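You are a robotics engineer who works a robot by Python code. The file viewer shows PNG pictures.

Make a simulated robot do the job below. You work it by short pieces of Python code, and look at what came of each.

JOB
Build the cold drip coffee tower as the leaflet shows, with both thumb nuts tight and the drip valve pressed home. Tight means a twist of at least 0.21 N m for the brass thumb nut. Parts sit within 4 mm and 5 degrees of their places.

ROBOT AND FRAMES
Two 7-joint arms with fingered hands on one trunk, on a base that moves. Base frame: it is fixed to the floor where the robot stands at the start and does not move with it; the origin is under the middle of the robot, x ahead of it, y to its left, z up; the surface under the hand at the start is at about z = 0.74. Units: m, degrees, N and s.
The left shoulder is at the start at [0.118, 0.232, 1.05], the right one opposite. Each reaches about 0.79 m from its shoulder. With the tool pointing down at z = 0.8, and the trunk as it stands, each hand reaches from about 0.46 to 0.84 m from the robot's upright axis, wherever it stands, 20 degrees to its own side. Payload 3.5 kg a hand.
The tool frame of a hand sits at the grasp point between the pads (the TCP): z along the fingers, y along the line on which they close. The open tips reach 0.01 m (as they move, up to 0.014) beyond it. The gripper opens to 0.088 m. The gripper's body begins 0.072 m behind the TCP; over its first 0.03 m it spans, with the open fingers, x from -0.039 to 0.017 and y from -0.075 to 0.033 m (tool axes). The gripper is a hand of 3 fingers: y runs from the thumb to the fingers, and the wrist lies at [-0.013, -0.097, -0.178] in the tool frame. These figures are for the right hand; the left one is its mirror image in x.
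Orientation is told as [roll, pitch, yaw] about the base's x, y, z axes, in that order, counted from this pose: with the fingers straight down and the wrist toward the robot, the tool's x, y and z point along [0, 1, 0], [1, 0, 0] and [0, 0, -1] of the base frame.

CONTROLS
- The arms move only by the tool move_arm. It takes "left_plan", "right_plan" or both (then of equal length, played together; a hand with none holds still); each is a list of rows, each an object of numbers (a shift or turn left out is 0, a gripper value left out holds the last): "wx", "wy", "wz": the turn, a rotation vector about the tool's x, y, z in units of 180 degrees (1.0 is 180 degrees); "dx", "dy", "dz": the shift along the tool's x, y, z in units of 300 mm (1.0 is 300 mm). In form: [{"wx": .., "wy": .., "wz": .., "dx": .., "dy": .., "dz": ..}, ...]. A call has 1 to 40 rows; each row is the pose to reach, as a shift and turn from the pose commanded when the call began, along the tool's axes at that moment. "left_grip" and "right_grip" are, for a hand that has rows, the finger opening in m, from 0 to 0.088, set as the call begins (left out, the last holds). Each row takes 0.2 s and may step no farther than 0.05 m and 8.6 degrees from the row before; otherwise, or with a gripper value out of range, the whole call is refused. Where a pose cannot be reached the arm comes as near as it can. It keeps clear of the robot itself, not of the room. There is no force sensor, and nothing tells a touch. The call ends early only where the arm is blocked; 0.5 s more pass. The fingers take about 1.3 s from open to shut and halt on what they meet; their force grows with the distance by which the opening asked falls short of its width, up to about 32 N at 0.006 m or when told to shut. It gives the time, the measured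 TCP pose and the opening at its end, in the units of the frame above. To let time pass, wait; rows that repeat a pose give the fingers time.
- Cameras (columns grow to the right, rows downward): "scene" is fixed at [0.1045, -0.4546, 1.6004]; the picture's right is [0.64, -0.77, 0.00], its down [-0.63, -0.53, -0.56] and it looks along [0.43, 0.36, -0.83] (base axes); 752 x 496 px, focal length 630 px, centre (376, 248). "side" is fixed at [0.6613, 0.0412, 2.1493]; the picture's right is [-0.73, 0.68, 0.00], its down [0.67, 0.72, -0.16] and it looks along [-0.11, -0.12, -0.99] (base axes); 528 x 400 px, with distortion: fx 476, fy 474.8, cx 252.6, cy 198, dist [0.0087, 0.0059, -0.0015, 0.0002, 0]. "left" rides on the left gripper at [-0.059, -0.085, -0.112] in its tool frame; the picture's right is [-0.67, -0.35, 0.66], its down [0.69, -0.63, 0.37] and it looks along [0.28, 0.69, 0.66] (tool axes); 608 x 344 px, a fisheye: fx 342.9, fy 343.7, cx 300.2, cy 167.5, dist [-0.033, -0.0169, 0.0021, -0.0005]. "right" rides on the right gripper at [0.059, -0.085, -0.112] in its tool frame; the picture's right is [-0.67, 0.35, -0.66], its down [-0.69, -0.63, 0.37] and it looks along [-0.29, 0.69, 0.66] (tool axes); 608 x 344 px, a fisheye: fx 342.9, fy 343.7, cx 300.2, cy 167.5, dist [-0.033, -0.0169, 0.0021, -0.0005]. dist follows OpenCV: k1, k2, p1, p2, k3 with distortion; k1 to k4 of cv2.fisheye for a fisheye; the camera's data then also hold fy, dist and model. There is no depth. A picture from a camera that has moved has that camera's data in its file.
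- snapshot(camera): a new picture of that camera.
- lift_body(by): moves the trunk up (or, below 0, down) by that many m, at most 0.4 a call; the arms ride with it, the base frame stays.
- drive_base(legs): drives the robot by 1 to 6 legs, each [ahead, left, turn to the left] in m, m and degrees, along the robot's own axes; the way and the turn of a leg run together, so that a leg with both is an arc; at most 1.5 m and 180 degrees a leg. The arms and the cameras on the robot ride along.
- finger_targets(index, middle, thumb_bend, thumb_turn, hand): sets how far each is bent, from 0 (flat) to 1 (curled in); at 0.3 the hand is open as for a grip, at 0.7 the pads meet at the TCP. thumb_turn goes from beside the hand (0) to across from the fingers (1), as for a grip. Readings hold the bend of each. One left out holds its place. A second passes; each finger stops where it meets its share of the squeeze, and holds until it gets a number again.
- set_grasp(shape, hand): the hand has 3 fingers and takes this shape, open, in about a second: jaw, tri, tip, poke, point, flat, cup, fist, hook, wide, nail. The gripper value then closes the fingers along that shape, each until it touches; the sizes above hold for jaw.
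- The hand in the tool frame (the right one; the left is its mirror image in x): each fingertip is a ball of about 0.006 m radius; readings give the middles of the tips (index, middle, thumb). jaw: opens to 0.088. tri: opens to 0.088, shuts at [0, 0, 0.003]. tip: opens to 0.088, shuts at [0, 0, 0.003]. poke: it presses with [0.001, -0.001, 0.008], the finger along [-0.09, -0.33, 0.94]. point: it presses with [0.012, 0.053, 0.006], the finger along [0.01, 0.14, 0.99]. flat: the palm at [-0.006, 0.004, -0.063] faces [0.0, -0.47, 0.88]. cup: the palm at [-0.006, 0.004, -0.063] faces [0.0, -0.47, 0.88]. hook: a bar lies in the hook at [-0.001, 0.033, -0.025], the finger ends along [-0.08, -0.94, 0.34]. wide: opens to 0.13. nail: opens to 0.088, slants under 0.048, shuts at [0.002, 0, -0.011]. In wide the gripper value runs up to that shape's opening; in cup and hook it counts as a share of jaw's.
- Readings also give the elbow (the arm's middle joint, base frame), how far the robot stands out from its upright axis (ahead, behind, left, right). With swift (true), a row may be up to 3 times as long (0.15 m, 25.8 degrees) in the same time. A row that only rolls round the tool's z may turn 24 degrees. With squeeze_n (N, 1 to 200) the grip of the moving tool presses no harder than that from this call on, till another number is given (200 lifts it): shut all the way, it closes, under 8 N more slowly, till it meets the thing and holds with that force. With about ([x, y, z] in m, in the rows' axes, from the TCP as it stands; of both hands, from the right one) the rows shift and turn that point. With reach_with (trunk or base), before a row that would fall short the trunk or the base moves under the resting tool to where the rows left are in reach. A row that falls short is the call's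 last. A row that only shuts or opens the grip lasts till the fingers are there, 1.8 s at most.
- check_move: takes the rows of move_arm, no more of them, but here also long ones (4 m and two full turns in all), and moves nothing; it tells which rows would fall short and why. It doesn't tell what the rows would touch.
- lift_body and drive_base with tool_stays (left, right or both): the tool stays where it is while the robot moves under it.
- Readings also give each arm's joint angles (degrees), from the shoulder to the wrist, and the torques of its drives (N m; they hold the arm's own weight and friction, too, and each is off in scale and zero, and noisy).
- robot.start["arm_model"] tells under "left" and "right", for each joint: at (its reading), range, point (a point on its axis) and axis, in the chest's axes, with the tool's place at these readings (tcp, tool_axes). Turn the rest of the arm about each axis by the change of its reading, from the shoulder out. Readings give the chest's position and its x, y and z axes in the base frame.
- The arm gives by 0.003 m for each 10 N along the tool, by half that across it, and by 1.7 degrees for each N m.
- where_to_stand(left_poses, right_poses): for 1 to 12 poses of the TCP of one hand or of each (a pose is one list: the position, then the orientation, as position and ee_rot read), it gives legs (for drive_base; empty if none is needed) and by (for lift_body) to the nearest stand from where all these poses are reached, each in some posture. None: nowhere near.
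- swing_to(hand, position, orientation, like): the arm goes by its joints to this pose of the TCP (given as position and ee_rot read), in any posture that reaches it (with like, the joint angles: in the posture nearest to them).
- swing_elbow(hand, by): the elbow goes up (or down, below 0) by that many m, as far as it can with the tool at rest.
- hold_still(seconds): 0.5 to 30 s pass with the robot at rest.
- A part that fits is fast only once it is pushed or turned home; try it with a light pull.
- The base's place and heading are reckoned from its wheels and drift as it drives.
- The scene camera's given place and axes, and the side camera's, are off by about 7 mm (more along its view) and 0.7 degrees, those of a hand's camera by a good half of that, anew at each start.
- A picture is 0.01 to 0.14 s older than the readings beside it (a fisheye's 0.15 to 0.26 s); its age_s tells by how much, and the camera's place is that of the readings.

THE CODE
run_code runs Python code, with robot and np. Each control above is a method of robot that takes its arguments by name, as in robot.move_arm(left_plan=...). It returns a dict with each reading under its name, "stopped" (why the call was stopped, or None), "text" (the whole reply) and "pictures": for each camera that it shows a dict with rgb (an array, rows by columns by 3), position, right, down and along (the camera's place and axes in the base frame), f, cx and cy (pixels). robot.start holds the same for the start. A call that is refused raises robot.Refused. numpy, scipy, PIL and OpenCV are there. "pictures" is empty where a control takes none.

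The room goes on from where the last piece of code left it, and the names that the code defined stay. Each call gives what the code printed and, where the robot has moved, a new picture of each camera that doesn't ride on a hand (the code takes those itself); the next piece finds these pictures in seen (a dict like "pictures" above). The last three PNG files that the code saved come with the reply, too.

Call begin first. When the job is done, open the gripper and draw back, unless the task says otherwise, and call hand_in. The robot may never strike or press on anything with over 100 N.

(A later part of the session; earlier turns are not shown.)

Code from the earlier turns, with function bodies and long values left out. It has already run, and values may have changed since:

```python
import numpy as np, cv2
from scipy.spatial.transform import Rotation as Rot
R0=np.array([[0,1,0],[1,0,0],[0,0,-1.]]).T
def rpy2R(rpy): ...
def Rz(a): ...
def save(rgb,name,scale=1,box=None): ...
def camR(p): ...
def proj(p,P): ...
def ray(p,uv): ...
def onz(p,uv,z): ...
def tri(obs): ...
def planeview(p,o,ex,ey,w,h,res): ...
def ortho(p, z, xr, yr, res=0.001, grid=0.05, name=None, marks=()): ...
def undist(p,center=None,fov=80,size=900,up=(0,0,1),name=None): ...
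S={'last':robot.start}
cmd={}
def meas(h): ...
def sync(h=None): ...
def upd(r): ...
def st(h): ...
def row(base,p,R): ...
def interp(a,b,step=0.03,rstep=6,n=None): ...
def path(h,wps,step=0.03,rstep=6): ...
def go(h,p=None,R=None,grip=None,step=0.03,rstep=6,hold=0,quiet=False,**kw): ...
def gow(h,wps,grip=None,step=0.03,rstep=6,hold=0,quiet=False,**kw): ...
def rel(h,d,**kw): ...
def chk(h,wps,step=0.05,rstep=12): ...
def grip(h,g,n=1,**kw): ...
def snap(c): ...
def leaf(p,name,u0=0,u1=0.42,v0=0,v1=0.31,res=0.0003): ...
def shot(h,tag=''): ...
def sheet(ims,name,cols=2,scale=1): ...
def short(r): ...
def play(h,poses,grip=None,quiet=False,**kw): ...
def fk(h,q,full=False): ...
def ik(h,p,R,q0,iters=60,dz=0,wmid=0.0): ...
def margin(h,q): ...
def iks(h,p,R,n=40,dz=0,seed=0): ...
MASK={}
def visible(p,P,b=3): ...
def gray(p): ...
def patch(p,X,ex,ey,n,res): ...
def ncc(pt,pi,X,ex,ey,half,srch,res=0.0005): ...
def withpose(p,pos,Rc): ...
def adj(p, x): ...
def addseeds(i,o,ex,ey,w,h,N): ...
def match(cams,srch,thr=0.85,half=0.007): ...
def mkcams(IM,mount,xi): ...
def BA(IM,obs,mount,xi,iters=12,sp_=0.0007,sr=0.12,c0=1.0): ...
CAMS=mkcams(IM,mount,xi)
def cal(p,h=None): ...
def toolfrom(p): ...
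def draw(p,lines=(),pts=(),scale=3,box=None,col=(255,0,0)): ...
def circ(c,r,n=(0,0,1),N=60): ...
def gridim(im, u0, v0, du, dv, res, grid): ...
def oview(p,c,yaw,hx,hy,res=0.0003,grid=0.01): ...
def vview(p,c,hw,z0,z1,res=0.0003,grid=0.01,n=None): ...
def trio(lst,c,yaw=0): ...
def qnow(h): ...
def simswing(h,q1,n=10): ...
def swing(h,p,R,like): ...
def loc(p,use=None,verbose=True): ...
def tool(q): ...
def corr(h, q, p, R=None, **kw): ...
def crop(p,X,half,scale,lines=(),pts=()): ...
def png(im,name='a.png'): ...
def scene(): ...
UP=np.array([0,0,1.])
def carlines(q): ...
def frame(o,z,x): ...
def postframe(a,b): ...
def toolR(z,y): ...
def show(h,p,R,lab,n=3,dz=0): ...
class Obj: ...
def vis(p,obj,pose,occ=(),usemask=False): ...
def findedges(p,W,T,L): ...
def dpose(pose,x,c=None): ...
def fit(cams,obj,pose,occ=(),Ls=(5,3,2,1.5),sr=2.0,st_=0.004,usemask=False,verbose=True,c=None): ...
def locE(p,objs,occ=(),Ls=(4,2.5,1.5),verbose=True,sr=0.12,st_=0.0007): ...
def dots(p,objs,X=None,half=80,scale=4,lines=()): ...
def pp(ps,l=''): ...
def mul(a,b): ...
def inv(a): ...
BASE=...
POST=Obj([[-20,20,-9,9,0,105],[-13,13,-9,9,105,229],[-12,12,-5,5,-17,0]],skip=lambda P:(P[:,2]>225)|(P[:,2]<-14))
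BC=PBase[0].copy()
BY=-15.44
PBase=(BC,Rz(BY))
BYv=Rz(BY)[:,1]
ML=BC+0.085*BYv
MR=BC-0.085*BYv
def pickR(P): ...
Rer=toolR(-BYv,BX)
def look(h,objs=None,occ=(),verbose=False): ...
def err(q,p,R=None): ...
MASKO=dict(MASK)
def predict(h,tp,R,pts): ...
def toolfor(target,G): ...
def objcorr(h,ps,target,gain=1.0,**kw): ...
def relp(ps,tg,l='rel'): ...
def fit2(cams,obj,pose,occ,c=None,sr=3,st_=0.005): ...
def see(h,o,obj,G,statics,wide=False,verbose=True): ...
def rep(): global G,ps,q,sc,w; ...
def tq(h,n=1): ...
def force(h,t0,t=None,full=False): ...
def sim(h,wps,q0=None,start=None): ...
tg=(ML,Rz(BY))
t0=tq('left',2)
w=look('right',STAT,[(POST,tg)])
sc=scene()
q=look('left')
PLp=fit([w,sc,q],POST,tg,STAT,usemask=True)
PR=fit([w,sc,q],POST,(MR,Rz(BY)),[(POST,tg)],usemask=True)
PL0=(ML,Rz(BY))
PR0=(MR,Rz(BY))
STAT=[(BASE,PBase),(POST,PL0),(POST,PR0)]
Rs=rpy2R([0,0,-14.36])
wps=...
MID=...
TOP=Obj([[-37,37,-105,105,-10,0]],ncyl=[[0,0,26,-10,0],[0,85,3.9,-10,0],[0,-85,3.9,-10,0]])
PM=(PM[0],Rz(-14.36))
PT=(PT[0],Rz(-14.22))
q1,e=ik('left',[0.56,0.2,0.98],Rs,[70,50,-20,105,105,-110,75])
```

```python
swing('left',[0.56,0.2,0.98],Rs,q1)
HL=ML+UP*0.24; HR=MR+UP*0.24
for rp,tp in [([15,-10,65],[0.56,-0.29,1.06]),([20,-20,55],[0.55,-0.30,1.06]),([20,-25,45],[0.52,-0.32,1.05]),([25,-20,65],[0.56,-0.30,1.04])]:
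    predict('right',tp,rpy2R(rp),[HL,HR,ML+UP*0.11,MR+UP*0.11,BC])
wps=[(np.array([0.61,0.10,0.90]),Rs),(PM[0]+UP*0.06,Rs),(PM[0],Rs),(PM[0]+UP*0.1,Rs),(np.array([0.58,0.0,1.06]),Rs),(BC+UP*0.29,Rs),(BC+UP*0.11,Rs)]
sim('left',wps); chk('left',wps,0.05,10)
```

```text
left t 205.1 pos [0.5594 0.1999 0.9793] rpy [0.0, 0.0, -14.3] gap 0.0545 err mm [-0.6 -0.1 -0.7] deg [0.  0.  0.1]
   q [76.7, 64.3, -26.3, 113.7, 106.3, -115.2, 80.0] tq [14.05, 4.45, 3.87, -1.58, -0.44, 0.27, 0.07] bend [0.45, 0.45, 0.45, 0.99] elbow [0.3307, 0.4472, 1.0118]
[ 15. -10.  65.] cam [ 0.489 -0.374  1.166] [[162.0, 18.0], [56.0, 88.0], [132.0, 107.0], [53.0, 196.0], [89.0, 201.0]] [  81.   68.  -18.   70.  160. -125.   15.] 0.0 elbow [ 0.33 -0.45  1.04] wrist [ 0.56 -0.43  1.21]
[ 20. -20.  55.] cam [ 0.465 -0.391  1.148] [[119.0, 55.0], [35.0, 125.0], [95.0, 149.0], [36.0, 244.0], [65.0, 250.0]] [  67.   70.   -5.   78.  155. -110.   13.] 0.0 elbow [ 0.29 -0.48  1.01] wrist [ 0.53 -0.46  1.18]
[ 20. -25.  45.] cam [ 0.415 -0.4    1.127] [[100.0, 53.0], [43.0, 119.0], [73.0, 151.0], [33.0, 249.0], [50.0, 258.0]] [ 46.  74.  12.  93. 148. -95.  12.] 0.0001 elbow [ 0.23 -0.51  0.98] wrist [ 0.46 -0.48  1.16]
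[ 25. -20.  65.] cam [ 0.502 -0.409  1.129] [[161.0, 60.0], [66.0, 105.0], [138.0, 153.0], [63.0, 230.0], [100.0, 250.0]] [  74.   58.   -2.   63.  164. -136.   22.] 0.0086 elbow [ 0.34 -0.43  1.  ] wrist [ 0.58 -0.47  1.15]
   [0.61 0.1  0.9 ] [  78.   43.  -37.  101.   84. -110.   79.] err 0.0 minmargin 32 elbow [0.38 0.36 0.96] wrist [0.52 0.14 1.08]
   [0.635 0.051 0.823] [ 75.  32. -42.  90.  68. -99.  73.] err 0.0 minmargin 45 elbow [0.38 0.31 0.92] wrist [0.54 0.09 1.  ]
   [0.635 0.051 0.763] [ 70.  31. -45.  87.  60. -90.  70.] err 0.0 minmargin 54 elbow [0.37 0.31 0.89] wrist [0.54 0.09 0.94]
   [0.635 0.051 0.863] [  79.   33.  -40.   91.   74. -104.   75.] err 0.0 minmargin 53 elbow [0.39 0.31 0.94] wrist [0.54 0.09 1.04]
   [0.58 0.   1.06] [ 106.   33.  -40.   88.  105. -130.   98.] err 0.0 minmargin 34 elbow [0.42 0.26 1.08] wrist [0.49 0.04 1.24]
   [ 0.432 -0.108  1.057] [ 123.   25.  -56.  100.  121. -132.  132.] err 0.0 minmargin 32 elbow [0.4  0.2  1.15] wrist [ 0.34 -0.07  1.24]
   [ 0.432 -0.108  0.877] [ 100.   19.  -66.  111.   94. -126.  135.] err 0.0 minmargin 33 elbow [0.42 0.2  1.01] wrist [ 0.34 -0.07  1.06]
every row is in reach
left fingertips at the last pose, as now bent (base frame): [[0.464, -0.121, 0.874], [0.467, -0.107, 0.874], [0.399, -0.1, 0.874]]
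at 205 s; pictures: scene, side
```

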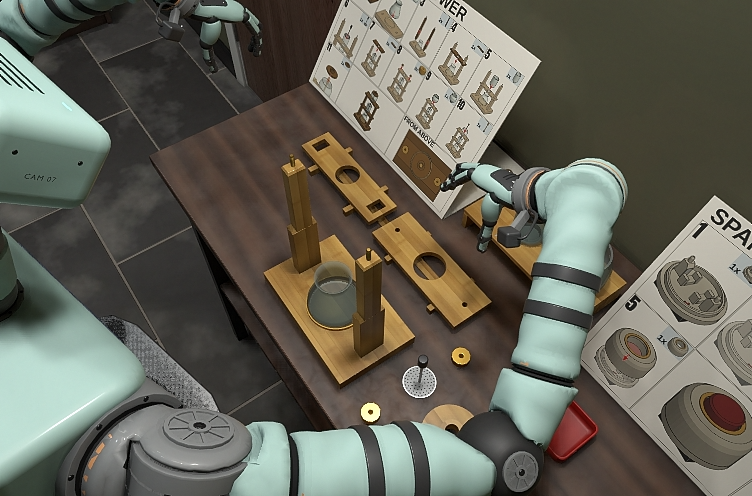

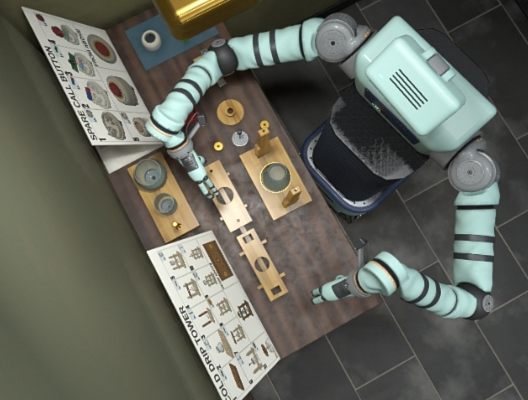

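```python
go('right',[0.53,-0.31,1.05],rpy2R([20,-22,55]))
gp=PM[0]+np.array([0,0,-0.0022])-Rs[:,0]*0.001
gow('left',[(np.array([0.61,0.10,0.90]),Rs),(gp+UP*0.05,Rs)],grip=0.076)
objs=[(MID,PM),(TOP,PT)]
q=look('left',objs,verbose=True); err(q,gp,Rs)
for dz in (0.018,0.004,0.0):
    r=corr('left',q,gp+[0,0,dz],Rs,step=0.012,quiet=True); q=look('left',objs); err(q,gp,Rs)
png(dots(q,objs,scale=2))
```

```text
right t 206.8 pos [ 0.5286 -0.3082  1.0483] rpy [19.8, -22.0, 55.0] gap 0.0874 err mm [-1.4  1.8 -1.7] deg [-0.1 -0.2 -0.1]
   q [57.2, 72.0, 2.0, 85.4, 156.2, -106.4, 11.7] tq [10.39, 8.28, 4.4, 2.37, 0.56, 0.22, -0.01] bend [0.3, 0.3, 0.3, 0.97] elbow [0.2703, -0.4951, 0.9922]
left t 209.7 pos [0.6339 0.051  0.8094] rpy [0.1, 0.0, -14.3] gap 0.0764 err mm [-1.2  1.  -1.8] deg [ 0.1 -0.   0.1]
   q [73.7, 33.2, -43.2, 91.5, 67.2, -97.5, 73.8] tq [16.38, 3.18, 3.78, 0.93, -0.42, 0.28, 0.05] bend [0.36, 0.35, 0.36, 0.98] elbow [0.381, 0.3144, 0.9151]
locE n 424 med 0.20 [ 0.07 -0.04  0.09] [-0.1 -0.2 -0.7]
  err mm [-0.3  0.9 48.7] [0.   0.01 0.04] true-cmd [-0.3  0.9 -1.3]
  err mm [-0.3 -1.4 19.1] [0.06 0.02 0.05] true-cmd [-0.6 -0.5 -0.2]
  err mm [0.3 0.5 4.3] [0.05 0.06 0.06] true-cmd [-0.3  0.   0.2]
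  err mm [ 0.1 -0.2 -0.4] [ 0.1  -0.08  0.09] true-cmd [-0.2 -0.2 -0.2]
at 214 s; pictures: scene, side, a.png
```

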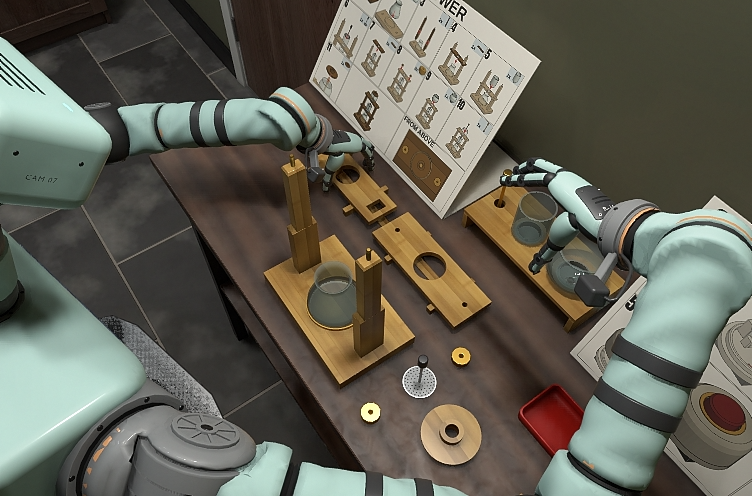

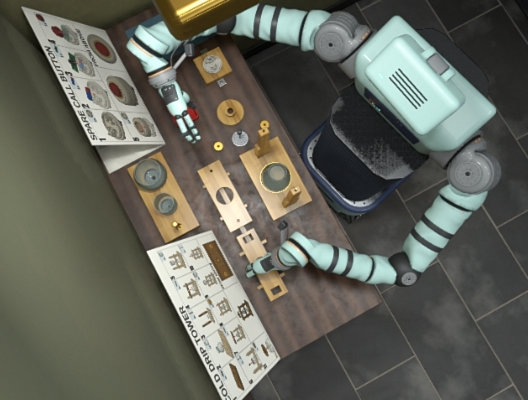

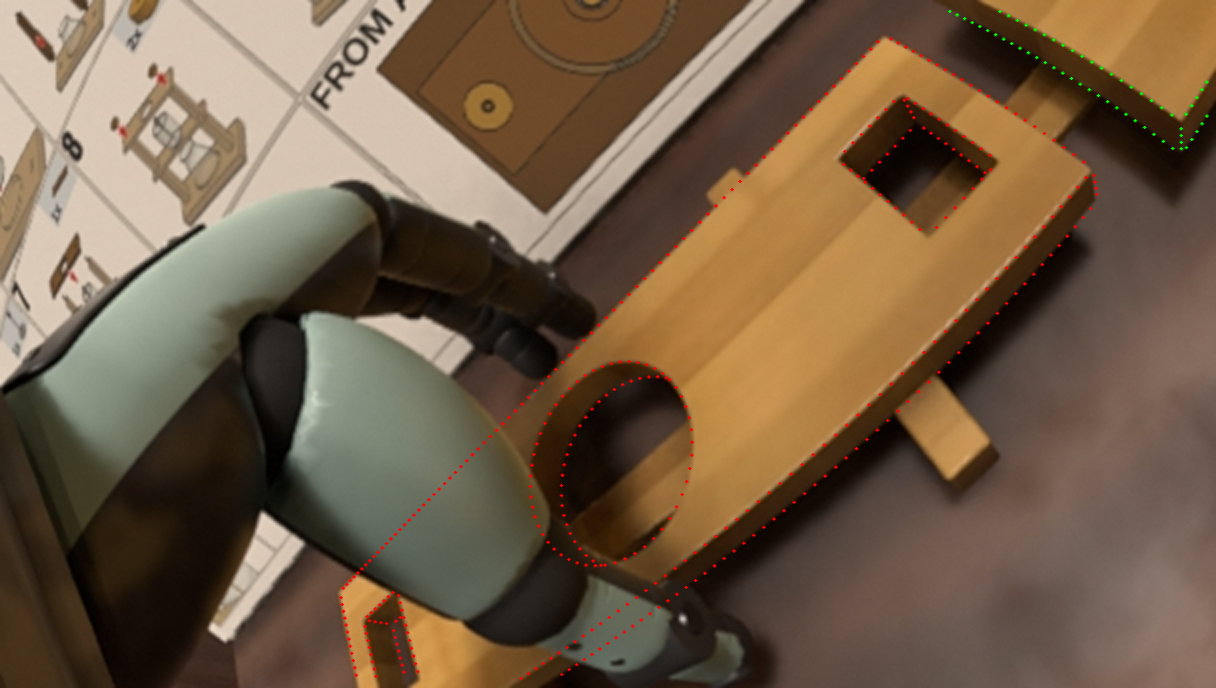

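```python
m=np.zeros((344,608),np.uint8); cv2.fillPoly(m,[np.array([(0,180),(70,115),(150,85),(200,88),(290,130),(315,165),(300,200),(265,215),(290,265),(370,275),(385,330),(300,344),(200,320),(130,265),(100,344),(0,344)])],1); MASKM={'left':m,'right':np.roll(m[:,::-1],(3,-4),(0,1)).copy()}; MASK['left']=m
r=grip('left',0.0,squeeze_n=12); print(r['left_fingertips'])
q=look('left'); ps=fit([q],MID,PM,usemask=True,c=q['P'],Ls=(8,5,3,2)); G=mul(inv((q['P'],q['R'])),ps); relp(ps,PM)
rel('left',[0,0,0.03],step=0.008)
q=look('left'); sc=scene(); ps=mul((q['P'],q['R']),G)
ps=fit([q,sc],MID,ps,usemask=True,c=q['P'],Ls=(8,5,3,2)); G=mul(inv((q['P'],q['R'])),ps); relp(ps,PM); print(S['last']['left_fingertips'],G[0])
png(dots(q,[(MID,ps)],scale=2))
```

```text
left t 215.3 pos [0.6351 0.0494 0.7597] rpy [0.0, 0.2, -14.2] gap 0.0536 err mm [-0.3 -0.6 -1.3] deg [0.2 0.3 0.3]
   q [69.6, 31.5, -45.4, 88.7, 60.1, -90.2, 70.8] tq [16.77, 2.8, 3.86, 1.06, -0.4, 0.27, 0.01] bend [0.47, 0.46, 0.45, 0.99] elbow [0.3678, 0.3128, 0.8922]
[[-0.0052, 0.0324, 0.0037], [0.0099, 0.0313, 0.0023], [-0.0003, -0.0345, 0.0026]]
fit n [257] med 0.23 d deg [ 0.25 -0.1  -0.1 ] mm [-0.22  0.33 -1.51] sd [0.08 0.2  0.1 ] [0.12 0.1  0.12]
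rel mm [-0.3  0.2 -1.5] deg [ 0.27 -0.04 -0.1 ]
left t 217.0 pos [0.6362 0.0495 0.7923] rpy [-0.1, 0.1, -14.2] gap 0.0515 err mm [ 0.8 -0.5  1.3] deg [0.  0.2 0.3]
   q [72.1, 32.3, -43.8, 90.3, 64.4, -95.0, 72.6] tq [18.08, 2.02, 3.7, 0.86, -0.39, 0.32, 0.0] bend [0.47, 0.46, 0.47, 0.99] elbow [0.3773, 0.313, 0.9062]
fit n [254, 355] med 0.28 d deg [0.13 0.14 0.07] mm [-0.12 -0.03  0.06] sd [0.07 0.17 0.09] [0.11 0.08 0.1 ]
rel mm [ 0.4  0.2 31.1] deg [ 0.29  0.09 -0.08]
[[-0.0051, 0.0309, 0.0035], [0.0099, 0.0313, 0.0023], [0.0, -0.034, 0.0021]] [ 0.0011 -0.0008 -0.0028]
at 217 s; pictures: scene, side, a.png
```

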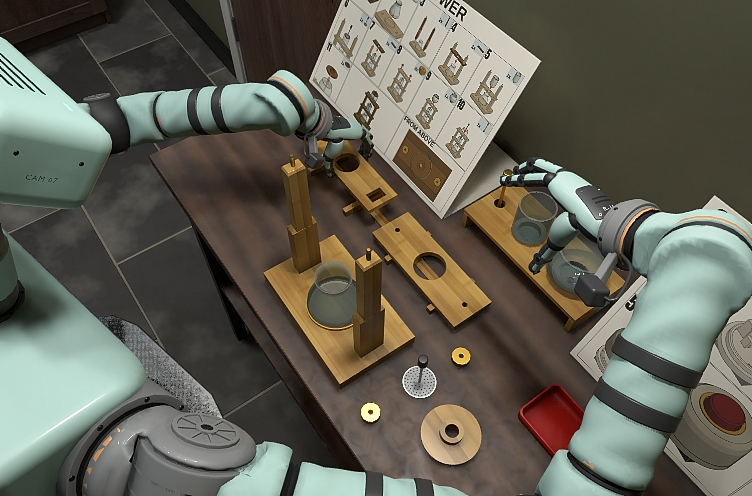

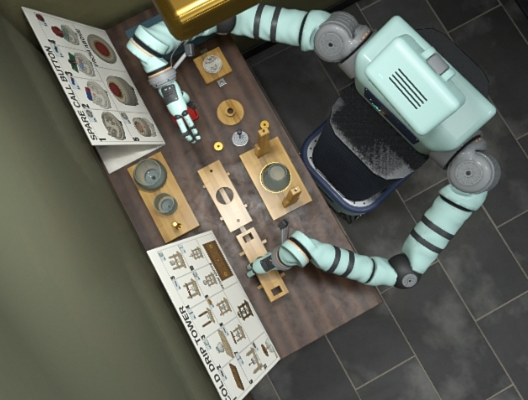

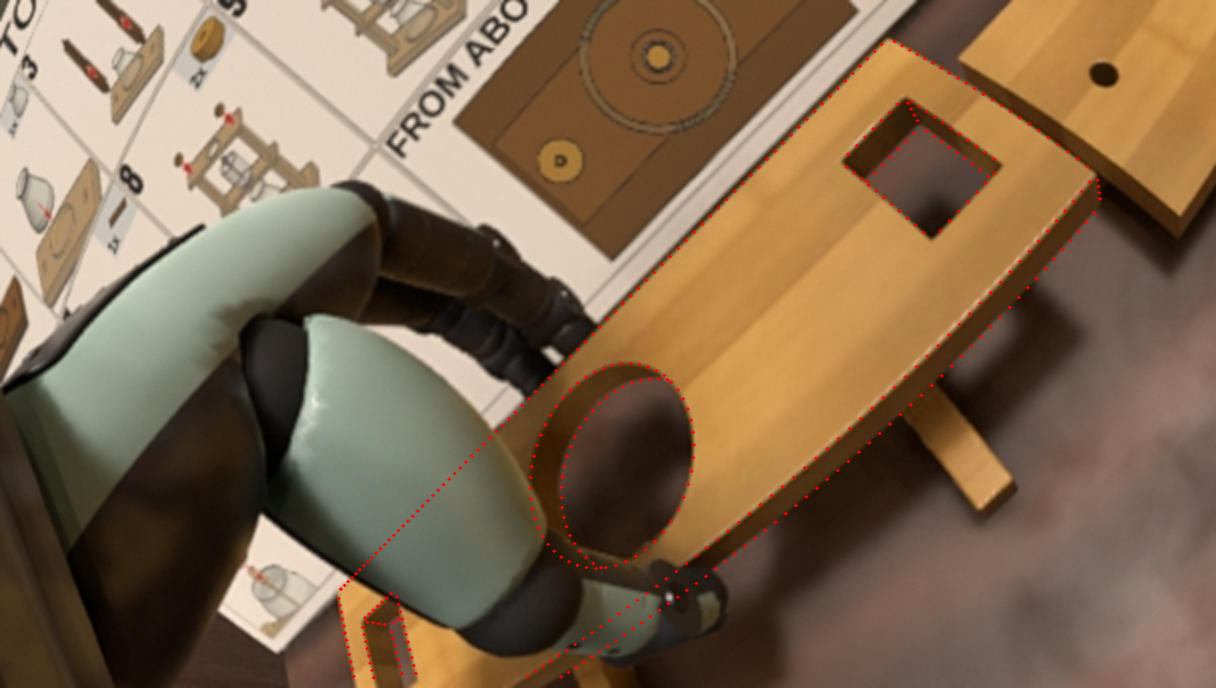

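```python
T=toolfor((BC+UP*0.272,Rz(BY)),G)
r=gow('left',[(np.array([0.62,0.05,0.93]),Rs),(np.array([0.58,0.0,1.06]),Rs),(T[0]+UP*0.02,T[1]),T],step=0.02); assert not r.get('bad')
tg=(BC+UP*0.115,Rz(BY))
def seeS(h,o,obj,G,statics,verbose=True):
    q=look(h); ps=mul((q['P'],q['R']),G)
    ps=fit([q],obj,ps,statics,usemask=True,sr=1,st_=0.002,verbose=False,c=q['P'],Ls=(6,3,2)); G=mul(inv((q['P'],q['R'])),ps)
    q2=locE(q,statics,[(obj,ps)],verbose=verbose,sr=0.1,st_=0.0006); q2['P'],q2['R']=tool(q2); ps=mul((q2['P'],q2['R']),G)
    w=look(o,statics,[(obj,ps)],verbose=verbose); sc=scene()
    ps=fit([q2,w,sc],obj,ps,statics,usemask=True,sr=1,st_=0.002,verbose=verbose,c=q['P'],Ls=(3,2,1.5))
    return q2,w,sc,ps,G
q,w,sc,ps,G=seeS('left','right',MID,G,STAT); relp(ps,tg)
png(dots(w,[(MID,ps)]+STAT,scale=2.4)); png(dots(q,[(MID,ps)]+STAT,scale=2),'b.png')
png(dots(sc,[(MID,ps)]+STAT,BC+UP*0.2,110,5),'c.png')
```

```text
left t 223.1 pos [ 0.4327 -0.11    1.0354] rpy [-0.3, 0.2, -15.1] gap 0.0525 err mm [-0.1 -0.5 -1.3] deg [0.1 0.2 0.2]
   q [121.6, 25.5, -57.1, 103.8, 118.7, -128.8, 132.0] tq [14.86, 3.59, 4.26, -2.01, -0.63, -0.11, -0.09] bend [0.47, 0.46, 0.46, 1.0] elbow [0.4037, 0.2, 1.1446]
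locE n 474 med 0.19 [0.04 0.07 0.06] [ 0.6  0.6 -0.5]
locE n 743 med 0.29 [ 0.01  0.08 -0.04] [-0.4 -0.4 -0.6]
fit n [232, 387, 352] med 0.32 d deg [ 0.25  0.61 -0.13] mm [-0.18  0.44  0.96] sd [0.05 0.13 0.06] [0.06 0.05 0.06]
rel mm [ -0.7  -0.5 156.5] deg [-1.44  0.89 -0.3 ]
at 224 s; pictures: scene, side, a.png, b.png, c.png
```

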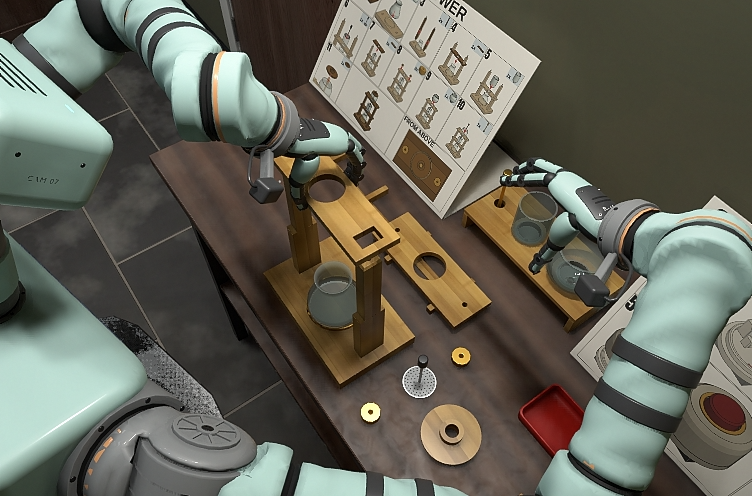

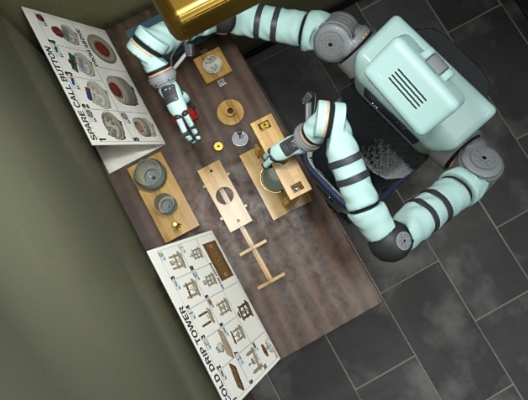

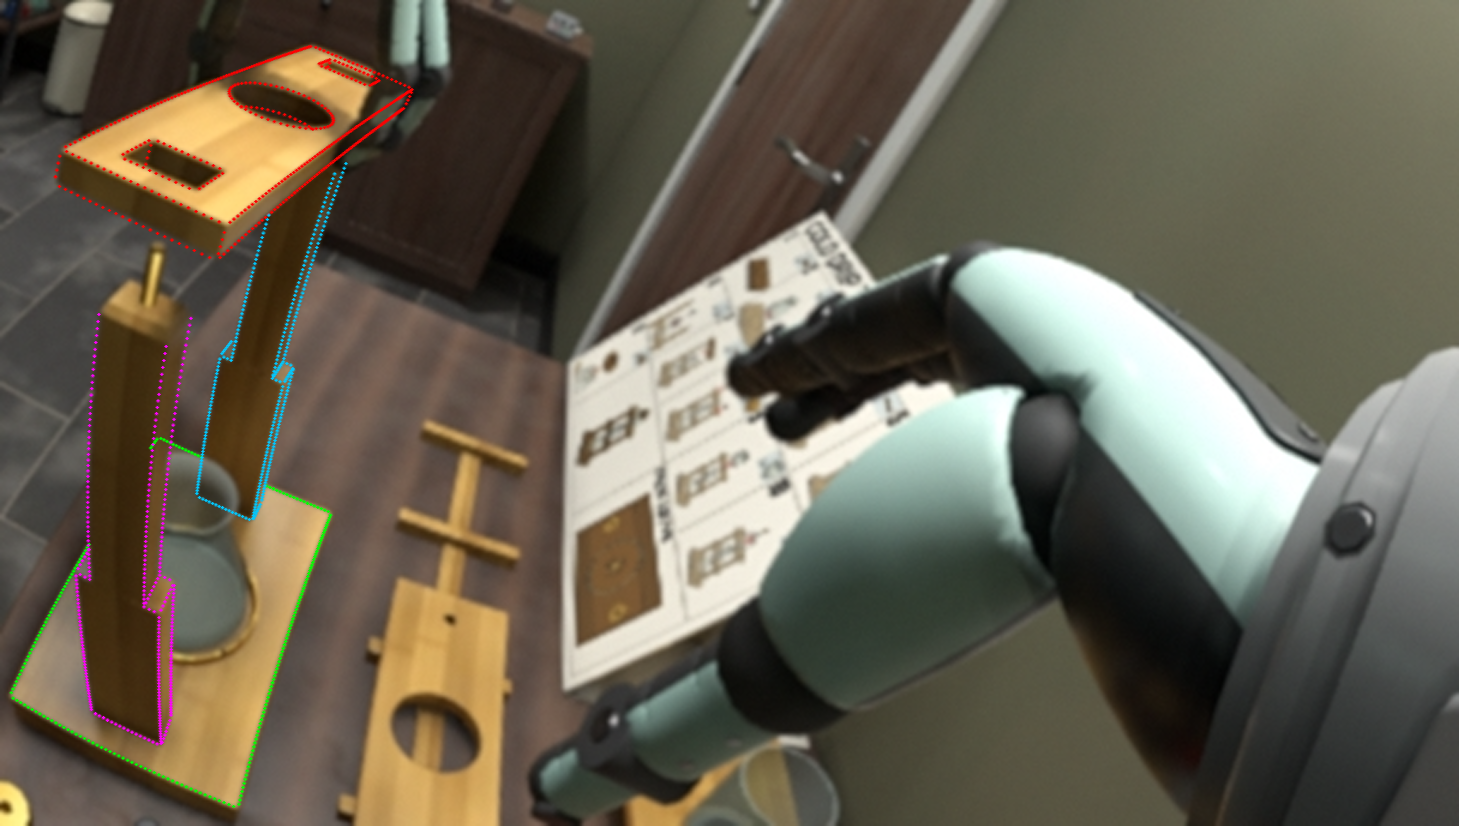

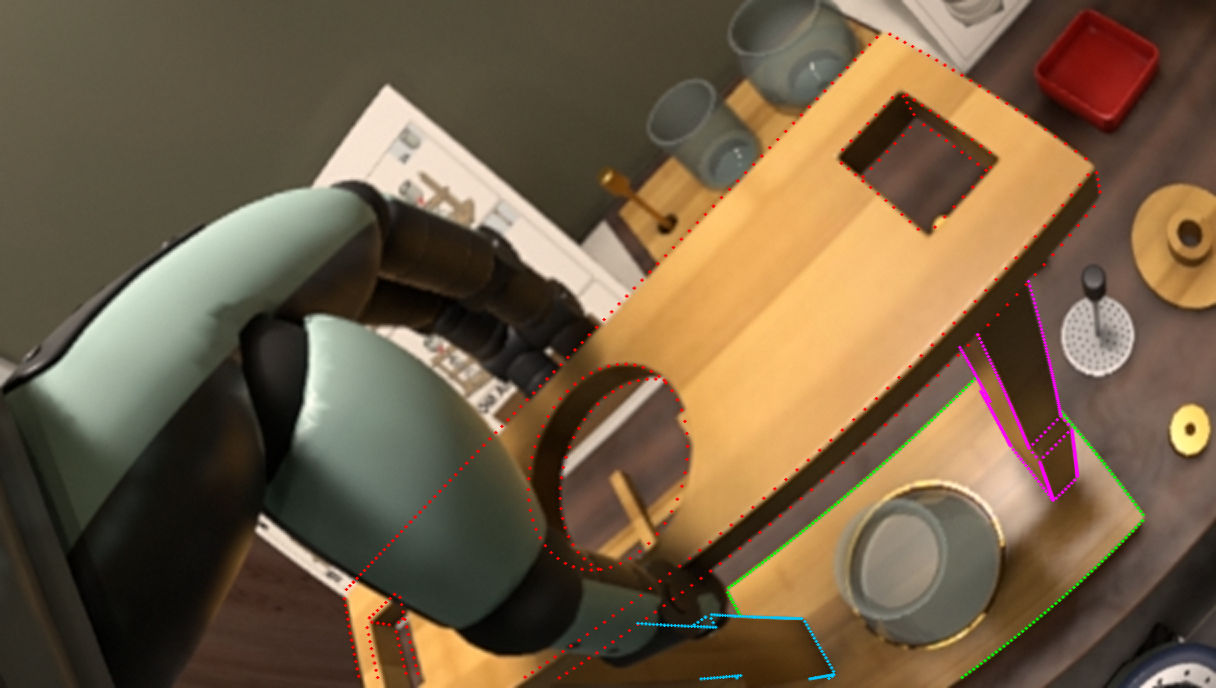

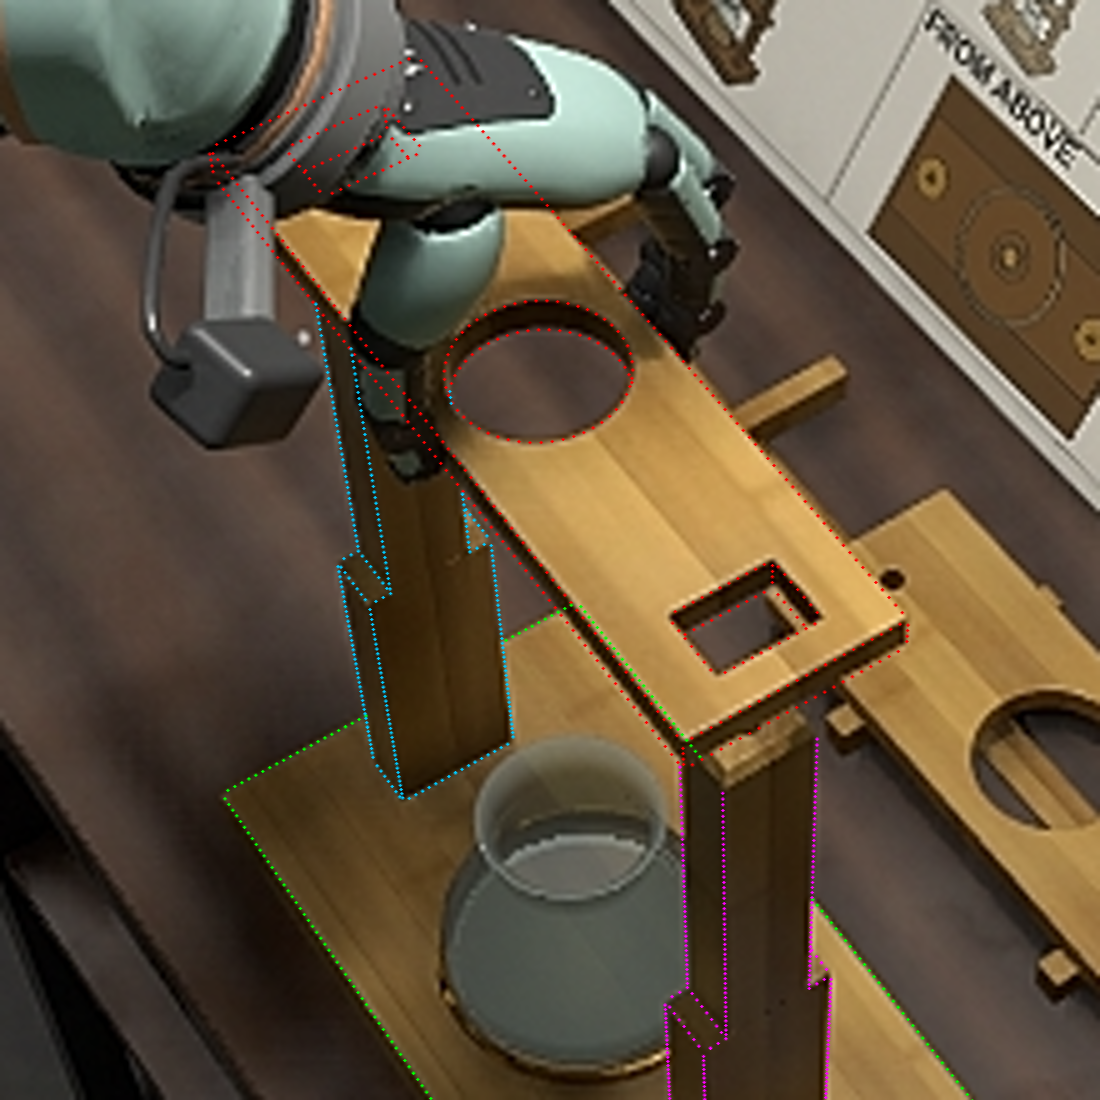

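```python
def repS():
    global q,w,sc,ps,G
    q,w,sc,ps,G=seeS(H,O,OBJ,G,STAT,verbose=False); relp(ps,tg); print('  G',(G[0]*1000).round(1),np.degrees(Rot.from_matrix(G[1]@R0).as_rotvec()).round(1),'true-cmd',((q['P']-cmd[H][0])*1000).round(1),'F',force(H,t0),q['tips'].tolist())
H,O,OBJ='left','right',MID
t0=tq('left',2)
for z in (0.254,0.2435):
    objcorr('left',ps,(BC+UP*z,Rz(BY)),step=0.004,quiet=True); repS()
png(dots(w,[(MID,ps)]+STAT,BC+UP*0.22-BYv*0.03,90,6)); png(dots(q,[(MID,ps)]+STAT,scale=2),'b.png')
png(dots(sc,[(MID,ps)]+STAT,MR+UP*0.23,50,10),'c.png')
```

```text
rel mm [  0.4   0.3 141.9] deg [-0.07 -0.42  0.62]
  G [ 0.9 -0.8 -2.4] [-0.2 -1.3 -0.4] true-cmd [ 0.2 -0.4  1.8] F [ 0.9 -1.  -1.2] [[-0.0051, 0.0309, 0.0035], [0.009, 0.0323, 0.0042], [-0.001, -0.0335, 0.003]]
rel mm [  0.3   0.4 126.7] deg [ 0.24  0.13 -0.25]
  G [ 1.  -0.7 -2.5] [-0.1 -1.1 -0.2] true-cmd [ 0.4 -0.1  0.1] F [ 0.4 -0.4 -1.3] [[-0.0051, 0.0309, 0.0035], [0.009, 0.0323, 0.0042], [0.0, -0.0343, 0.0033]]
at 230 s; pictures: scene, side, a.png, b.png, c.png
```

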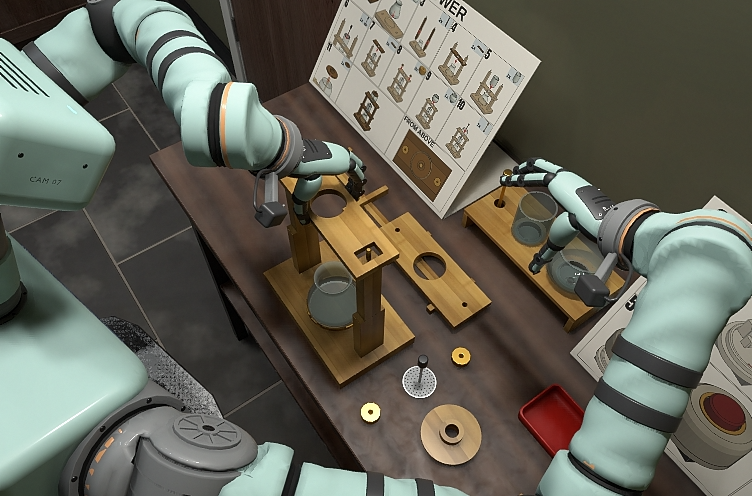

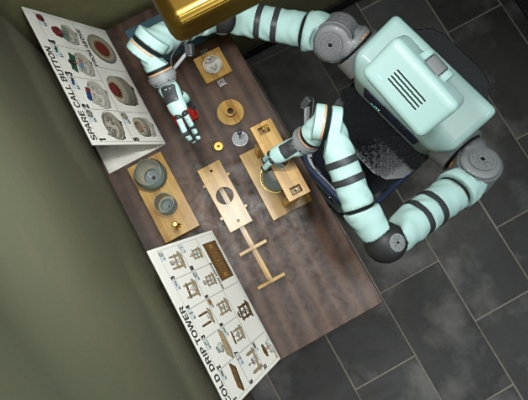

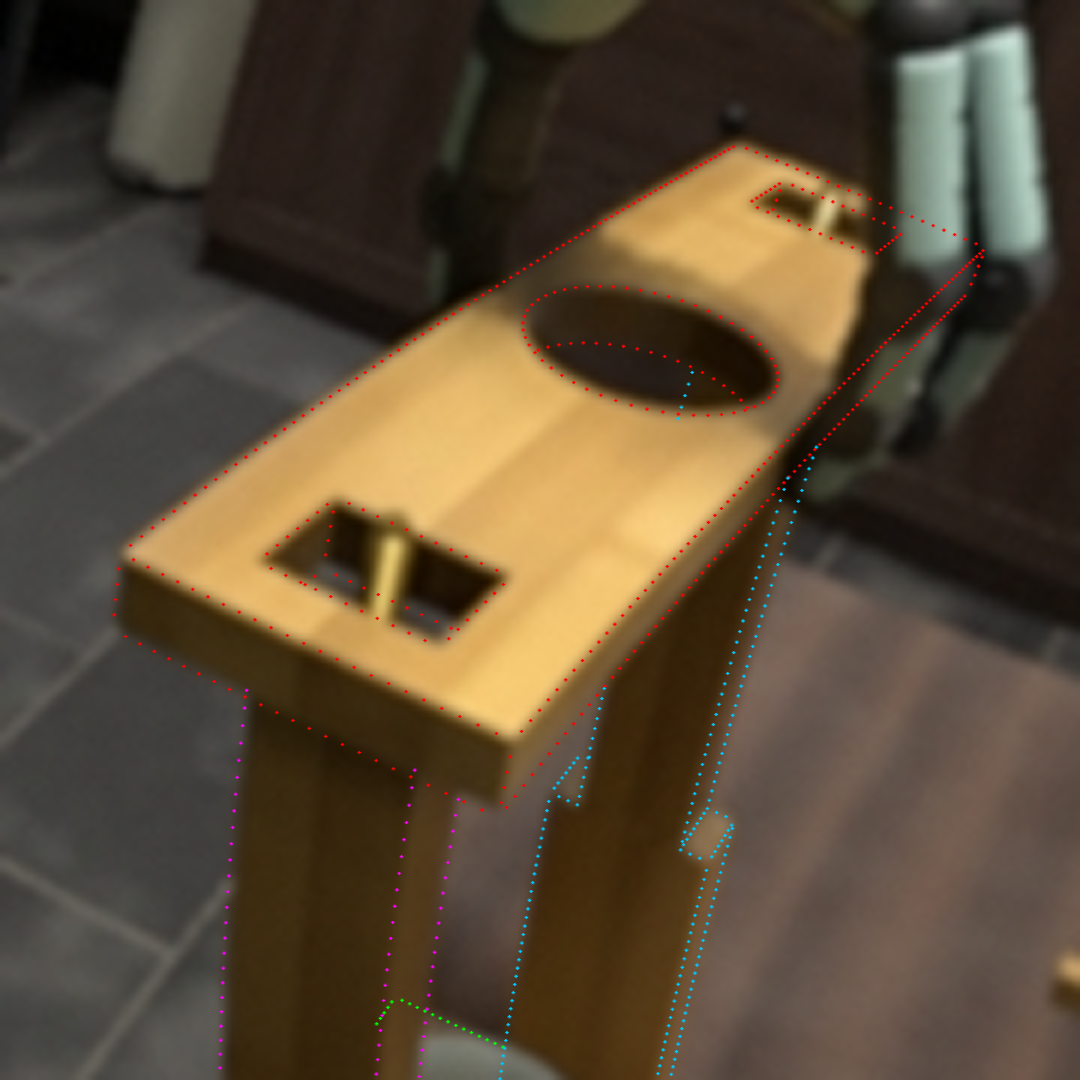

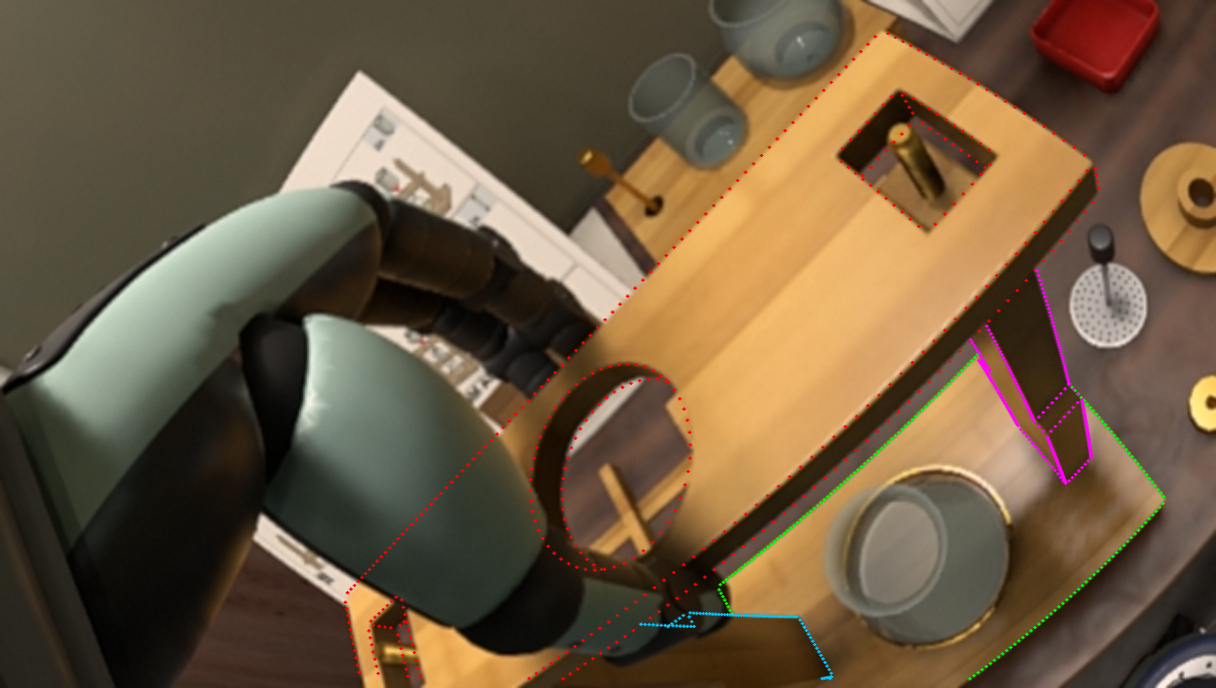

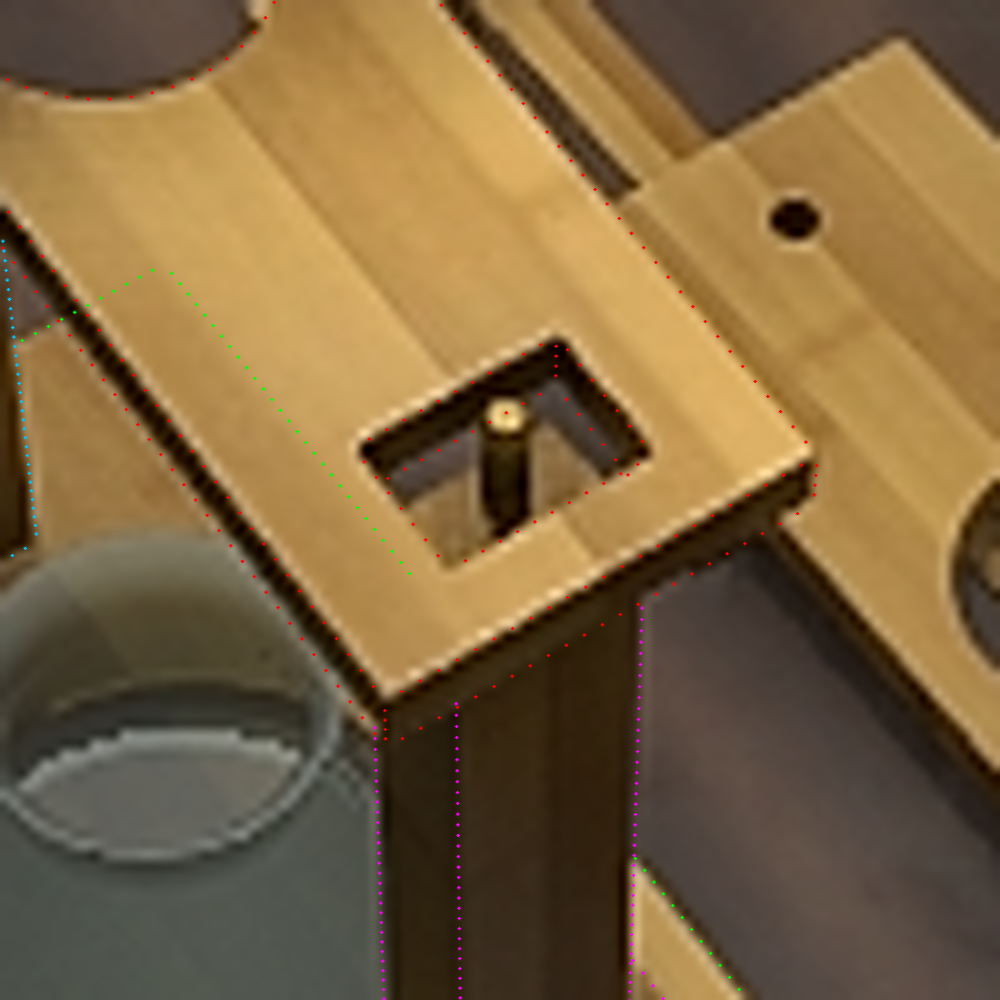

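```python
def tcorr(h,ps,tp,**kw): return rel(h,np.array(tp)-ps[0],**kw)
t0=tq('left',1)
for z in (0.235,0.227,0.215):
    tcorr('left',ps,BC+UP*z,step=0.002,quiet=True); repS()
    if force(H,t0)[2]>3.5 or abs(ps[0][2]-BC[2]-z)>0.003: print('resist'); break
png(dots(w,[(MID,ps)]+STAT,BC+UP*0.22-BYv*0.03,90,6)); png(dots(q,[(MID,ps)]+STAT,scale=2),'b.png')
```

```text
rel mm [  0.2   0.7 119.1] deg [ 0.39 -0.   -0.29]
  G [ 1.  -0.7 -2.4] [-0.1 -1.1 -0.2] true-cmd [ 0.6  0.5 -1.1] F [ 1.6 -0.4 -0.3] [[-0.0051, 0.0309, 0.0035], [0.009, 0.0323, 0.0042], [0.0, -0.0343, 0.0033]]
rel mm [  0.   -1.  112.9] deg [ 0.27  0.19 -0.09]
  G [ 0.9 -0.7 -2.4] [-0.3 -0.9 -0.3] true-cmd [ 0.8 -0.4  0.2] F [ 1.3 -0.1 -1. ] [[-0.0051, 0.0309, 0.0035], [0.009, 0.0323, 0.0042], [0.001, -0.0327, 0.0022]]
rel mm [-0.9  0.7 99.2] deg [ 0.09 -0.2  -0.16]
  G [ 1.1 -0.6 -2.4] [-0.3 -1.4 -0.2] true-cmd [-0.2  0.5 -0.6] F [ 2.2 -0.9 -0.9] [[-0.0051, 0.0309, 0.0035], [0.009, 0.0323, 0.0042], [0.001, -0.0327, 0.0022]]
at 237 s; pictures: scene, side, a.png, b.png
```

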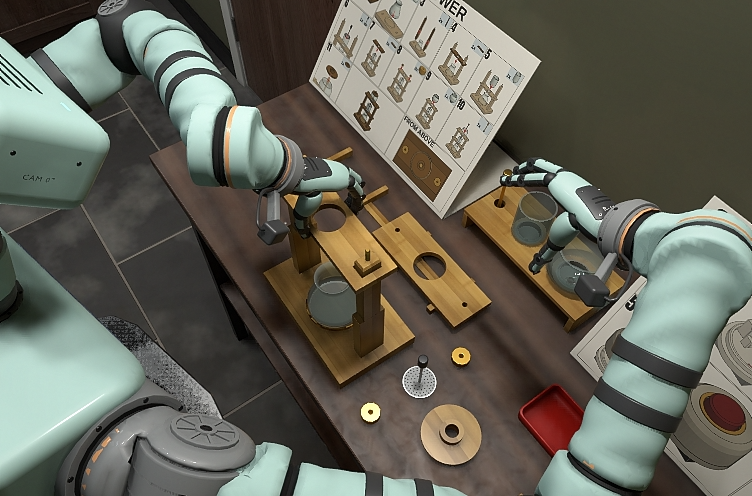

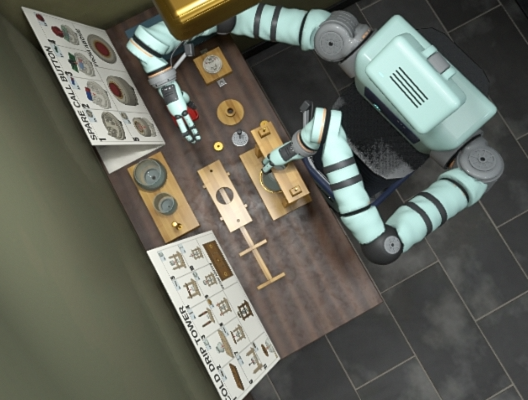

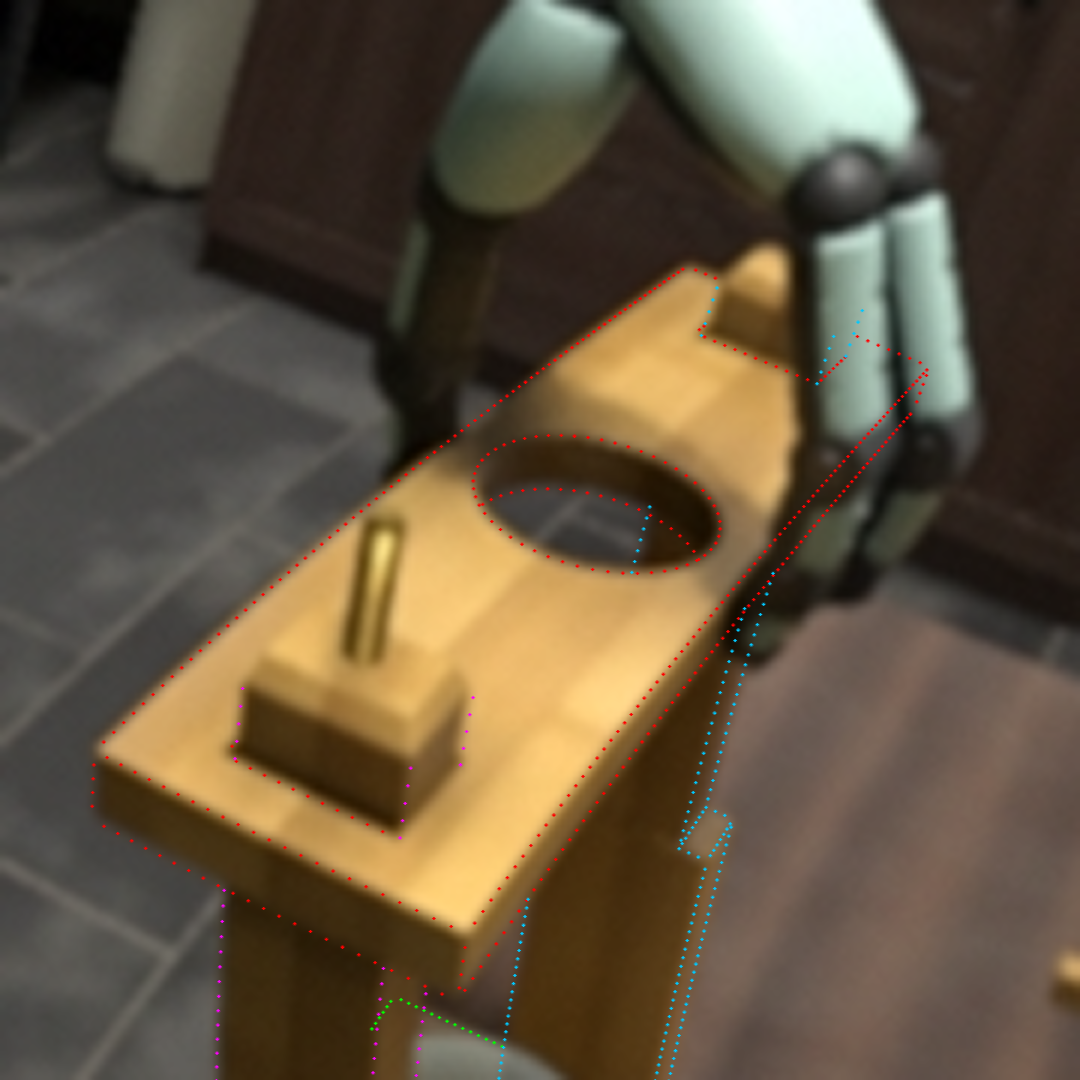

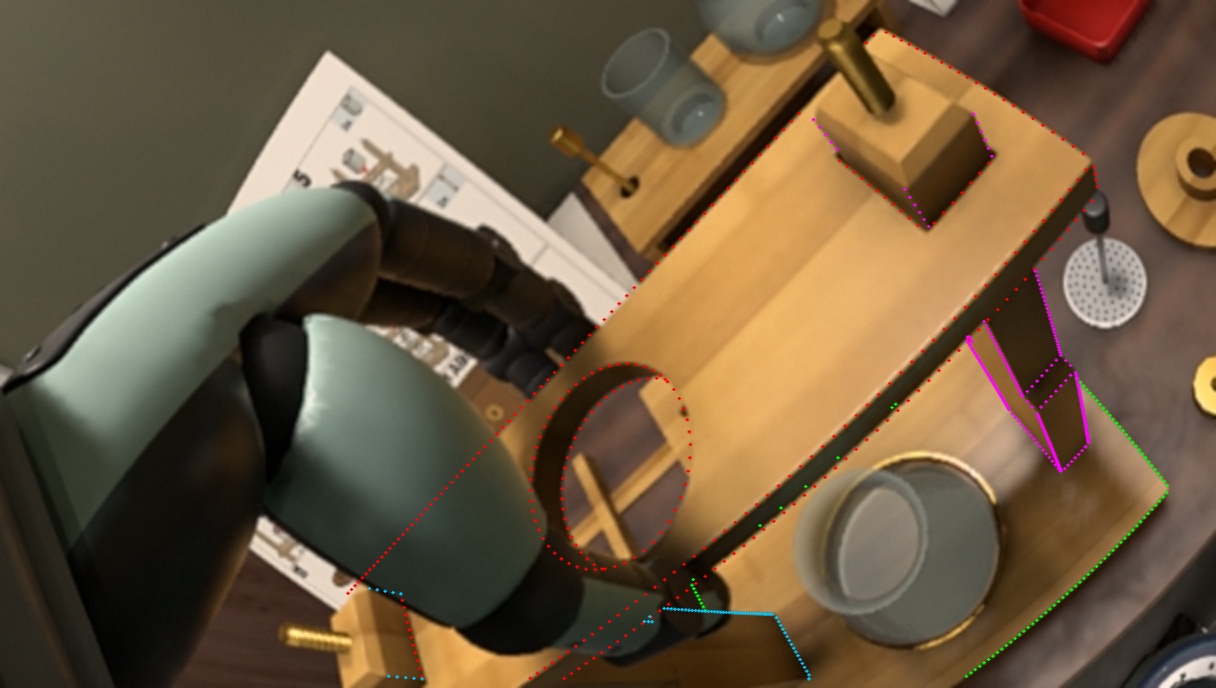

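```python
for z in (0.195,0.175,0.155,0.135,0.120):
    t0=tq('left',0)
    tcorr('left',ps,BC+UP*z,step=0.004,quiet=True); repS()
    if force(H,t0)[2]>3 or abs(ps[0][2]-BC[2]-z)>0.003: print('resist'); break
png(dots(w,[(MID,ps)]+STAT,BC+UP*0.12-BYv*0.03,90,6)); png(dots(q,[(MID,ps)]+STAT,scale=2),'b.png')
```

```text
rel mm [-0.6  0.  79.6] deg [-0.38 -0.22 -0.07]
  G [ 1.1 -0.6 -2.4] [-0.3 -1.7 -0.3] true-cmd [-0.9  0.7 -0.6] F [-0.4  0.9  0.3] [[-0.0051, 0.0309, 0.0035], [0.009, 0.0323, 0.0042], [0.001, -0.0327, 0.0022]]
rel mm [ 0.7 -0.5 60.4] deg [ 0.27 -0.13 -0.1 ]
  G [ 1.1 -0.7 -2.4] [-0.1 -1.1 -0.3] true-cmd [-0.2  0.2 -0.3] F [ 0.6 -0.4 -1.2] [[-0.0051, 0.0309, 0.0035], [0.009, 0.0323, 0.0042], [0.001, -0.0327, 0.0022]]
rel mm [ 0.   0.2 39.8] deg [ 0.17 -0.11 -0.2 ]
  G [ 1.2 -0.7 -2.4] [-0.1 -1.3 -0.2] true-cmd [-0.1  0.2 -0.6] F [-0.9  1.3  1.6] [[-0.0051, 0.0309, 0.0035], [0.009, 0.0323, 0.0042], [0.001, -0.0327, 0.0022]]
rel mm [ 0.7 -0.4 20.2] deg [ 0.11 -1.14 -0.01]
  G [ 1.2 -0.6 -2.6] [-1.1 -1.3 -0.3] true-cmd [ 0.3 -0.2 -0.3] F [ 1.5 -0.9 -2.4] [[-0.0051, 0.0309, 0.0035], [0.009, 0.0323, 0.0042], [0.001, -0.0327, 0.0022]]
rel mm [-0.3 -0.2  5.7] deg [-0.41 -0.42 -0.  ]
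  G [ 1.3 -0.4 -2.2] [-1.  -1.4 -0.4] true-cmd [-0.1 -0.4  0.8] F [ 0.7 -0.3  1.6] [[-0.0051, 0.0309, 0.0035], [0.009, 0.0323, 0.0042], [0.001, -0.0327, 0.0022]]
at 249 s; pictures: scene, side, a.png, b.png
```

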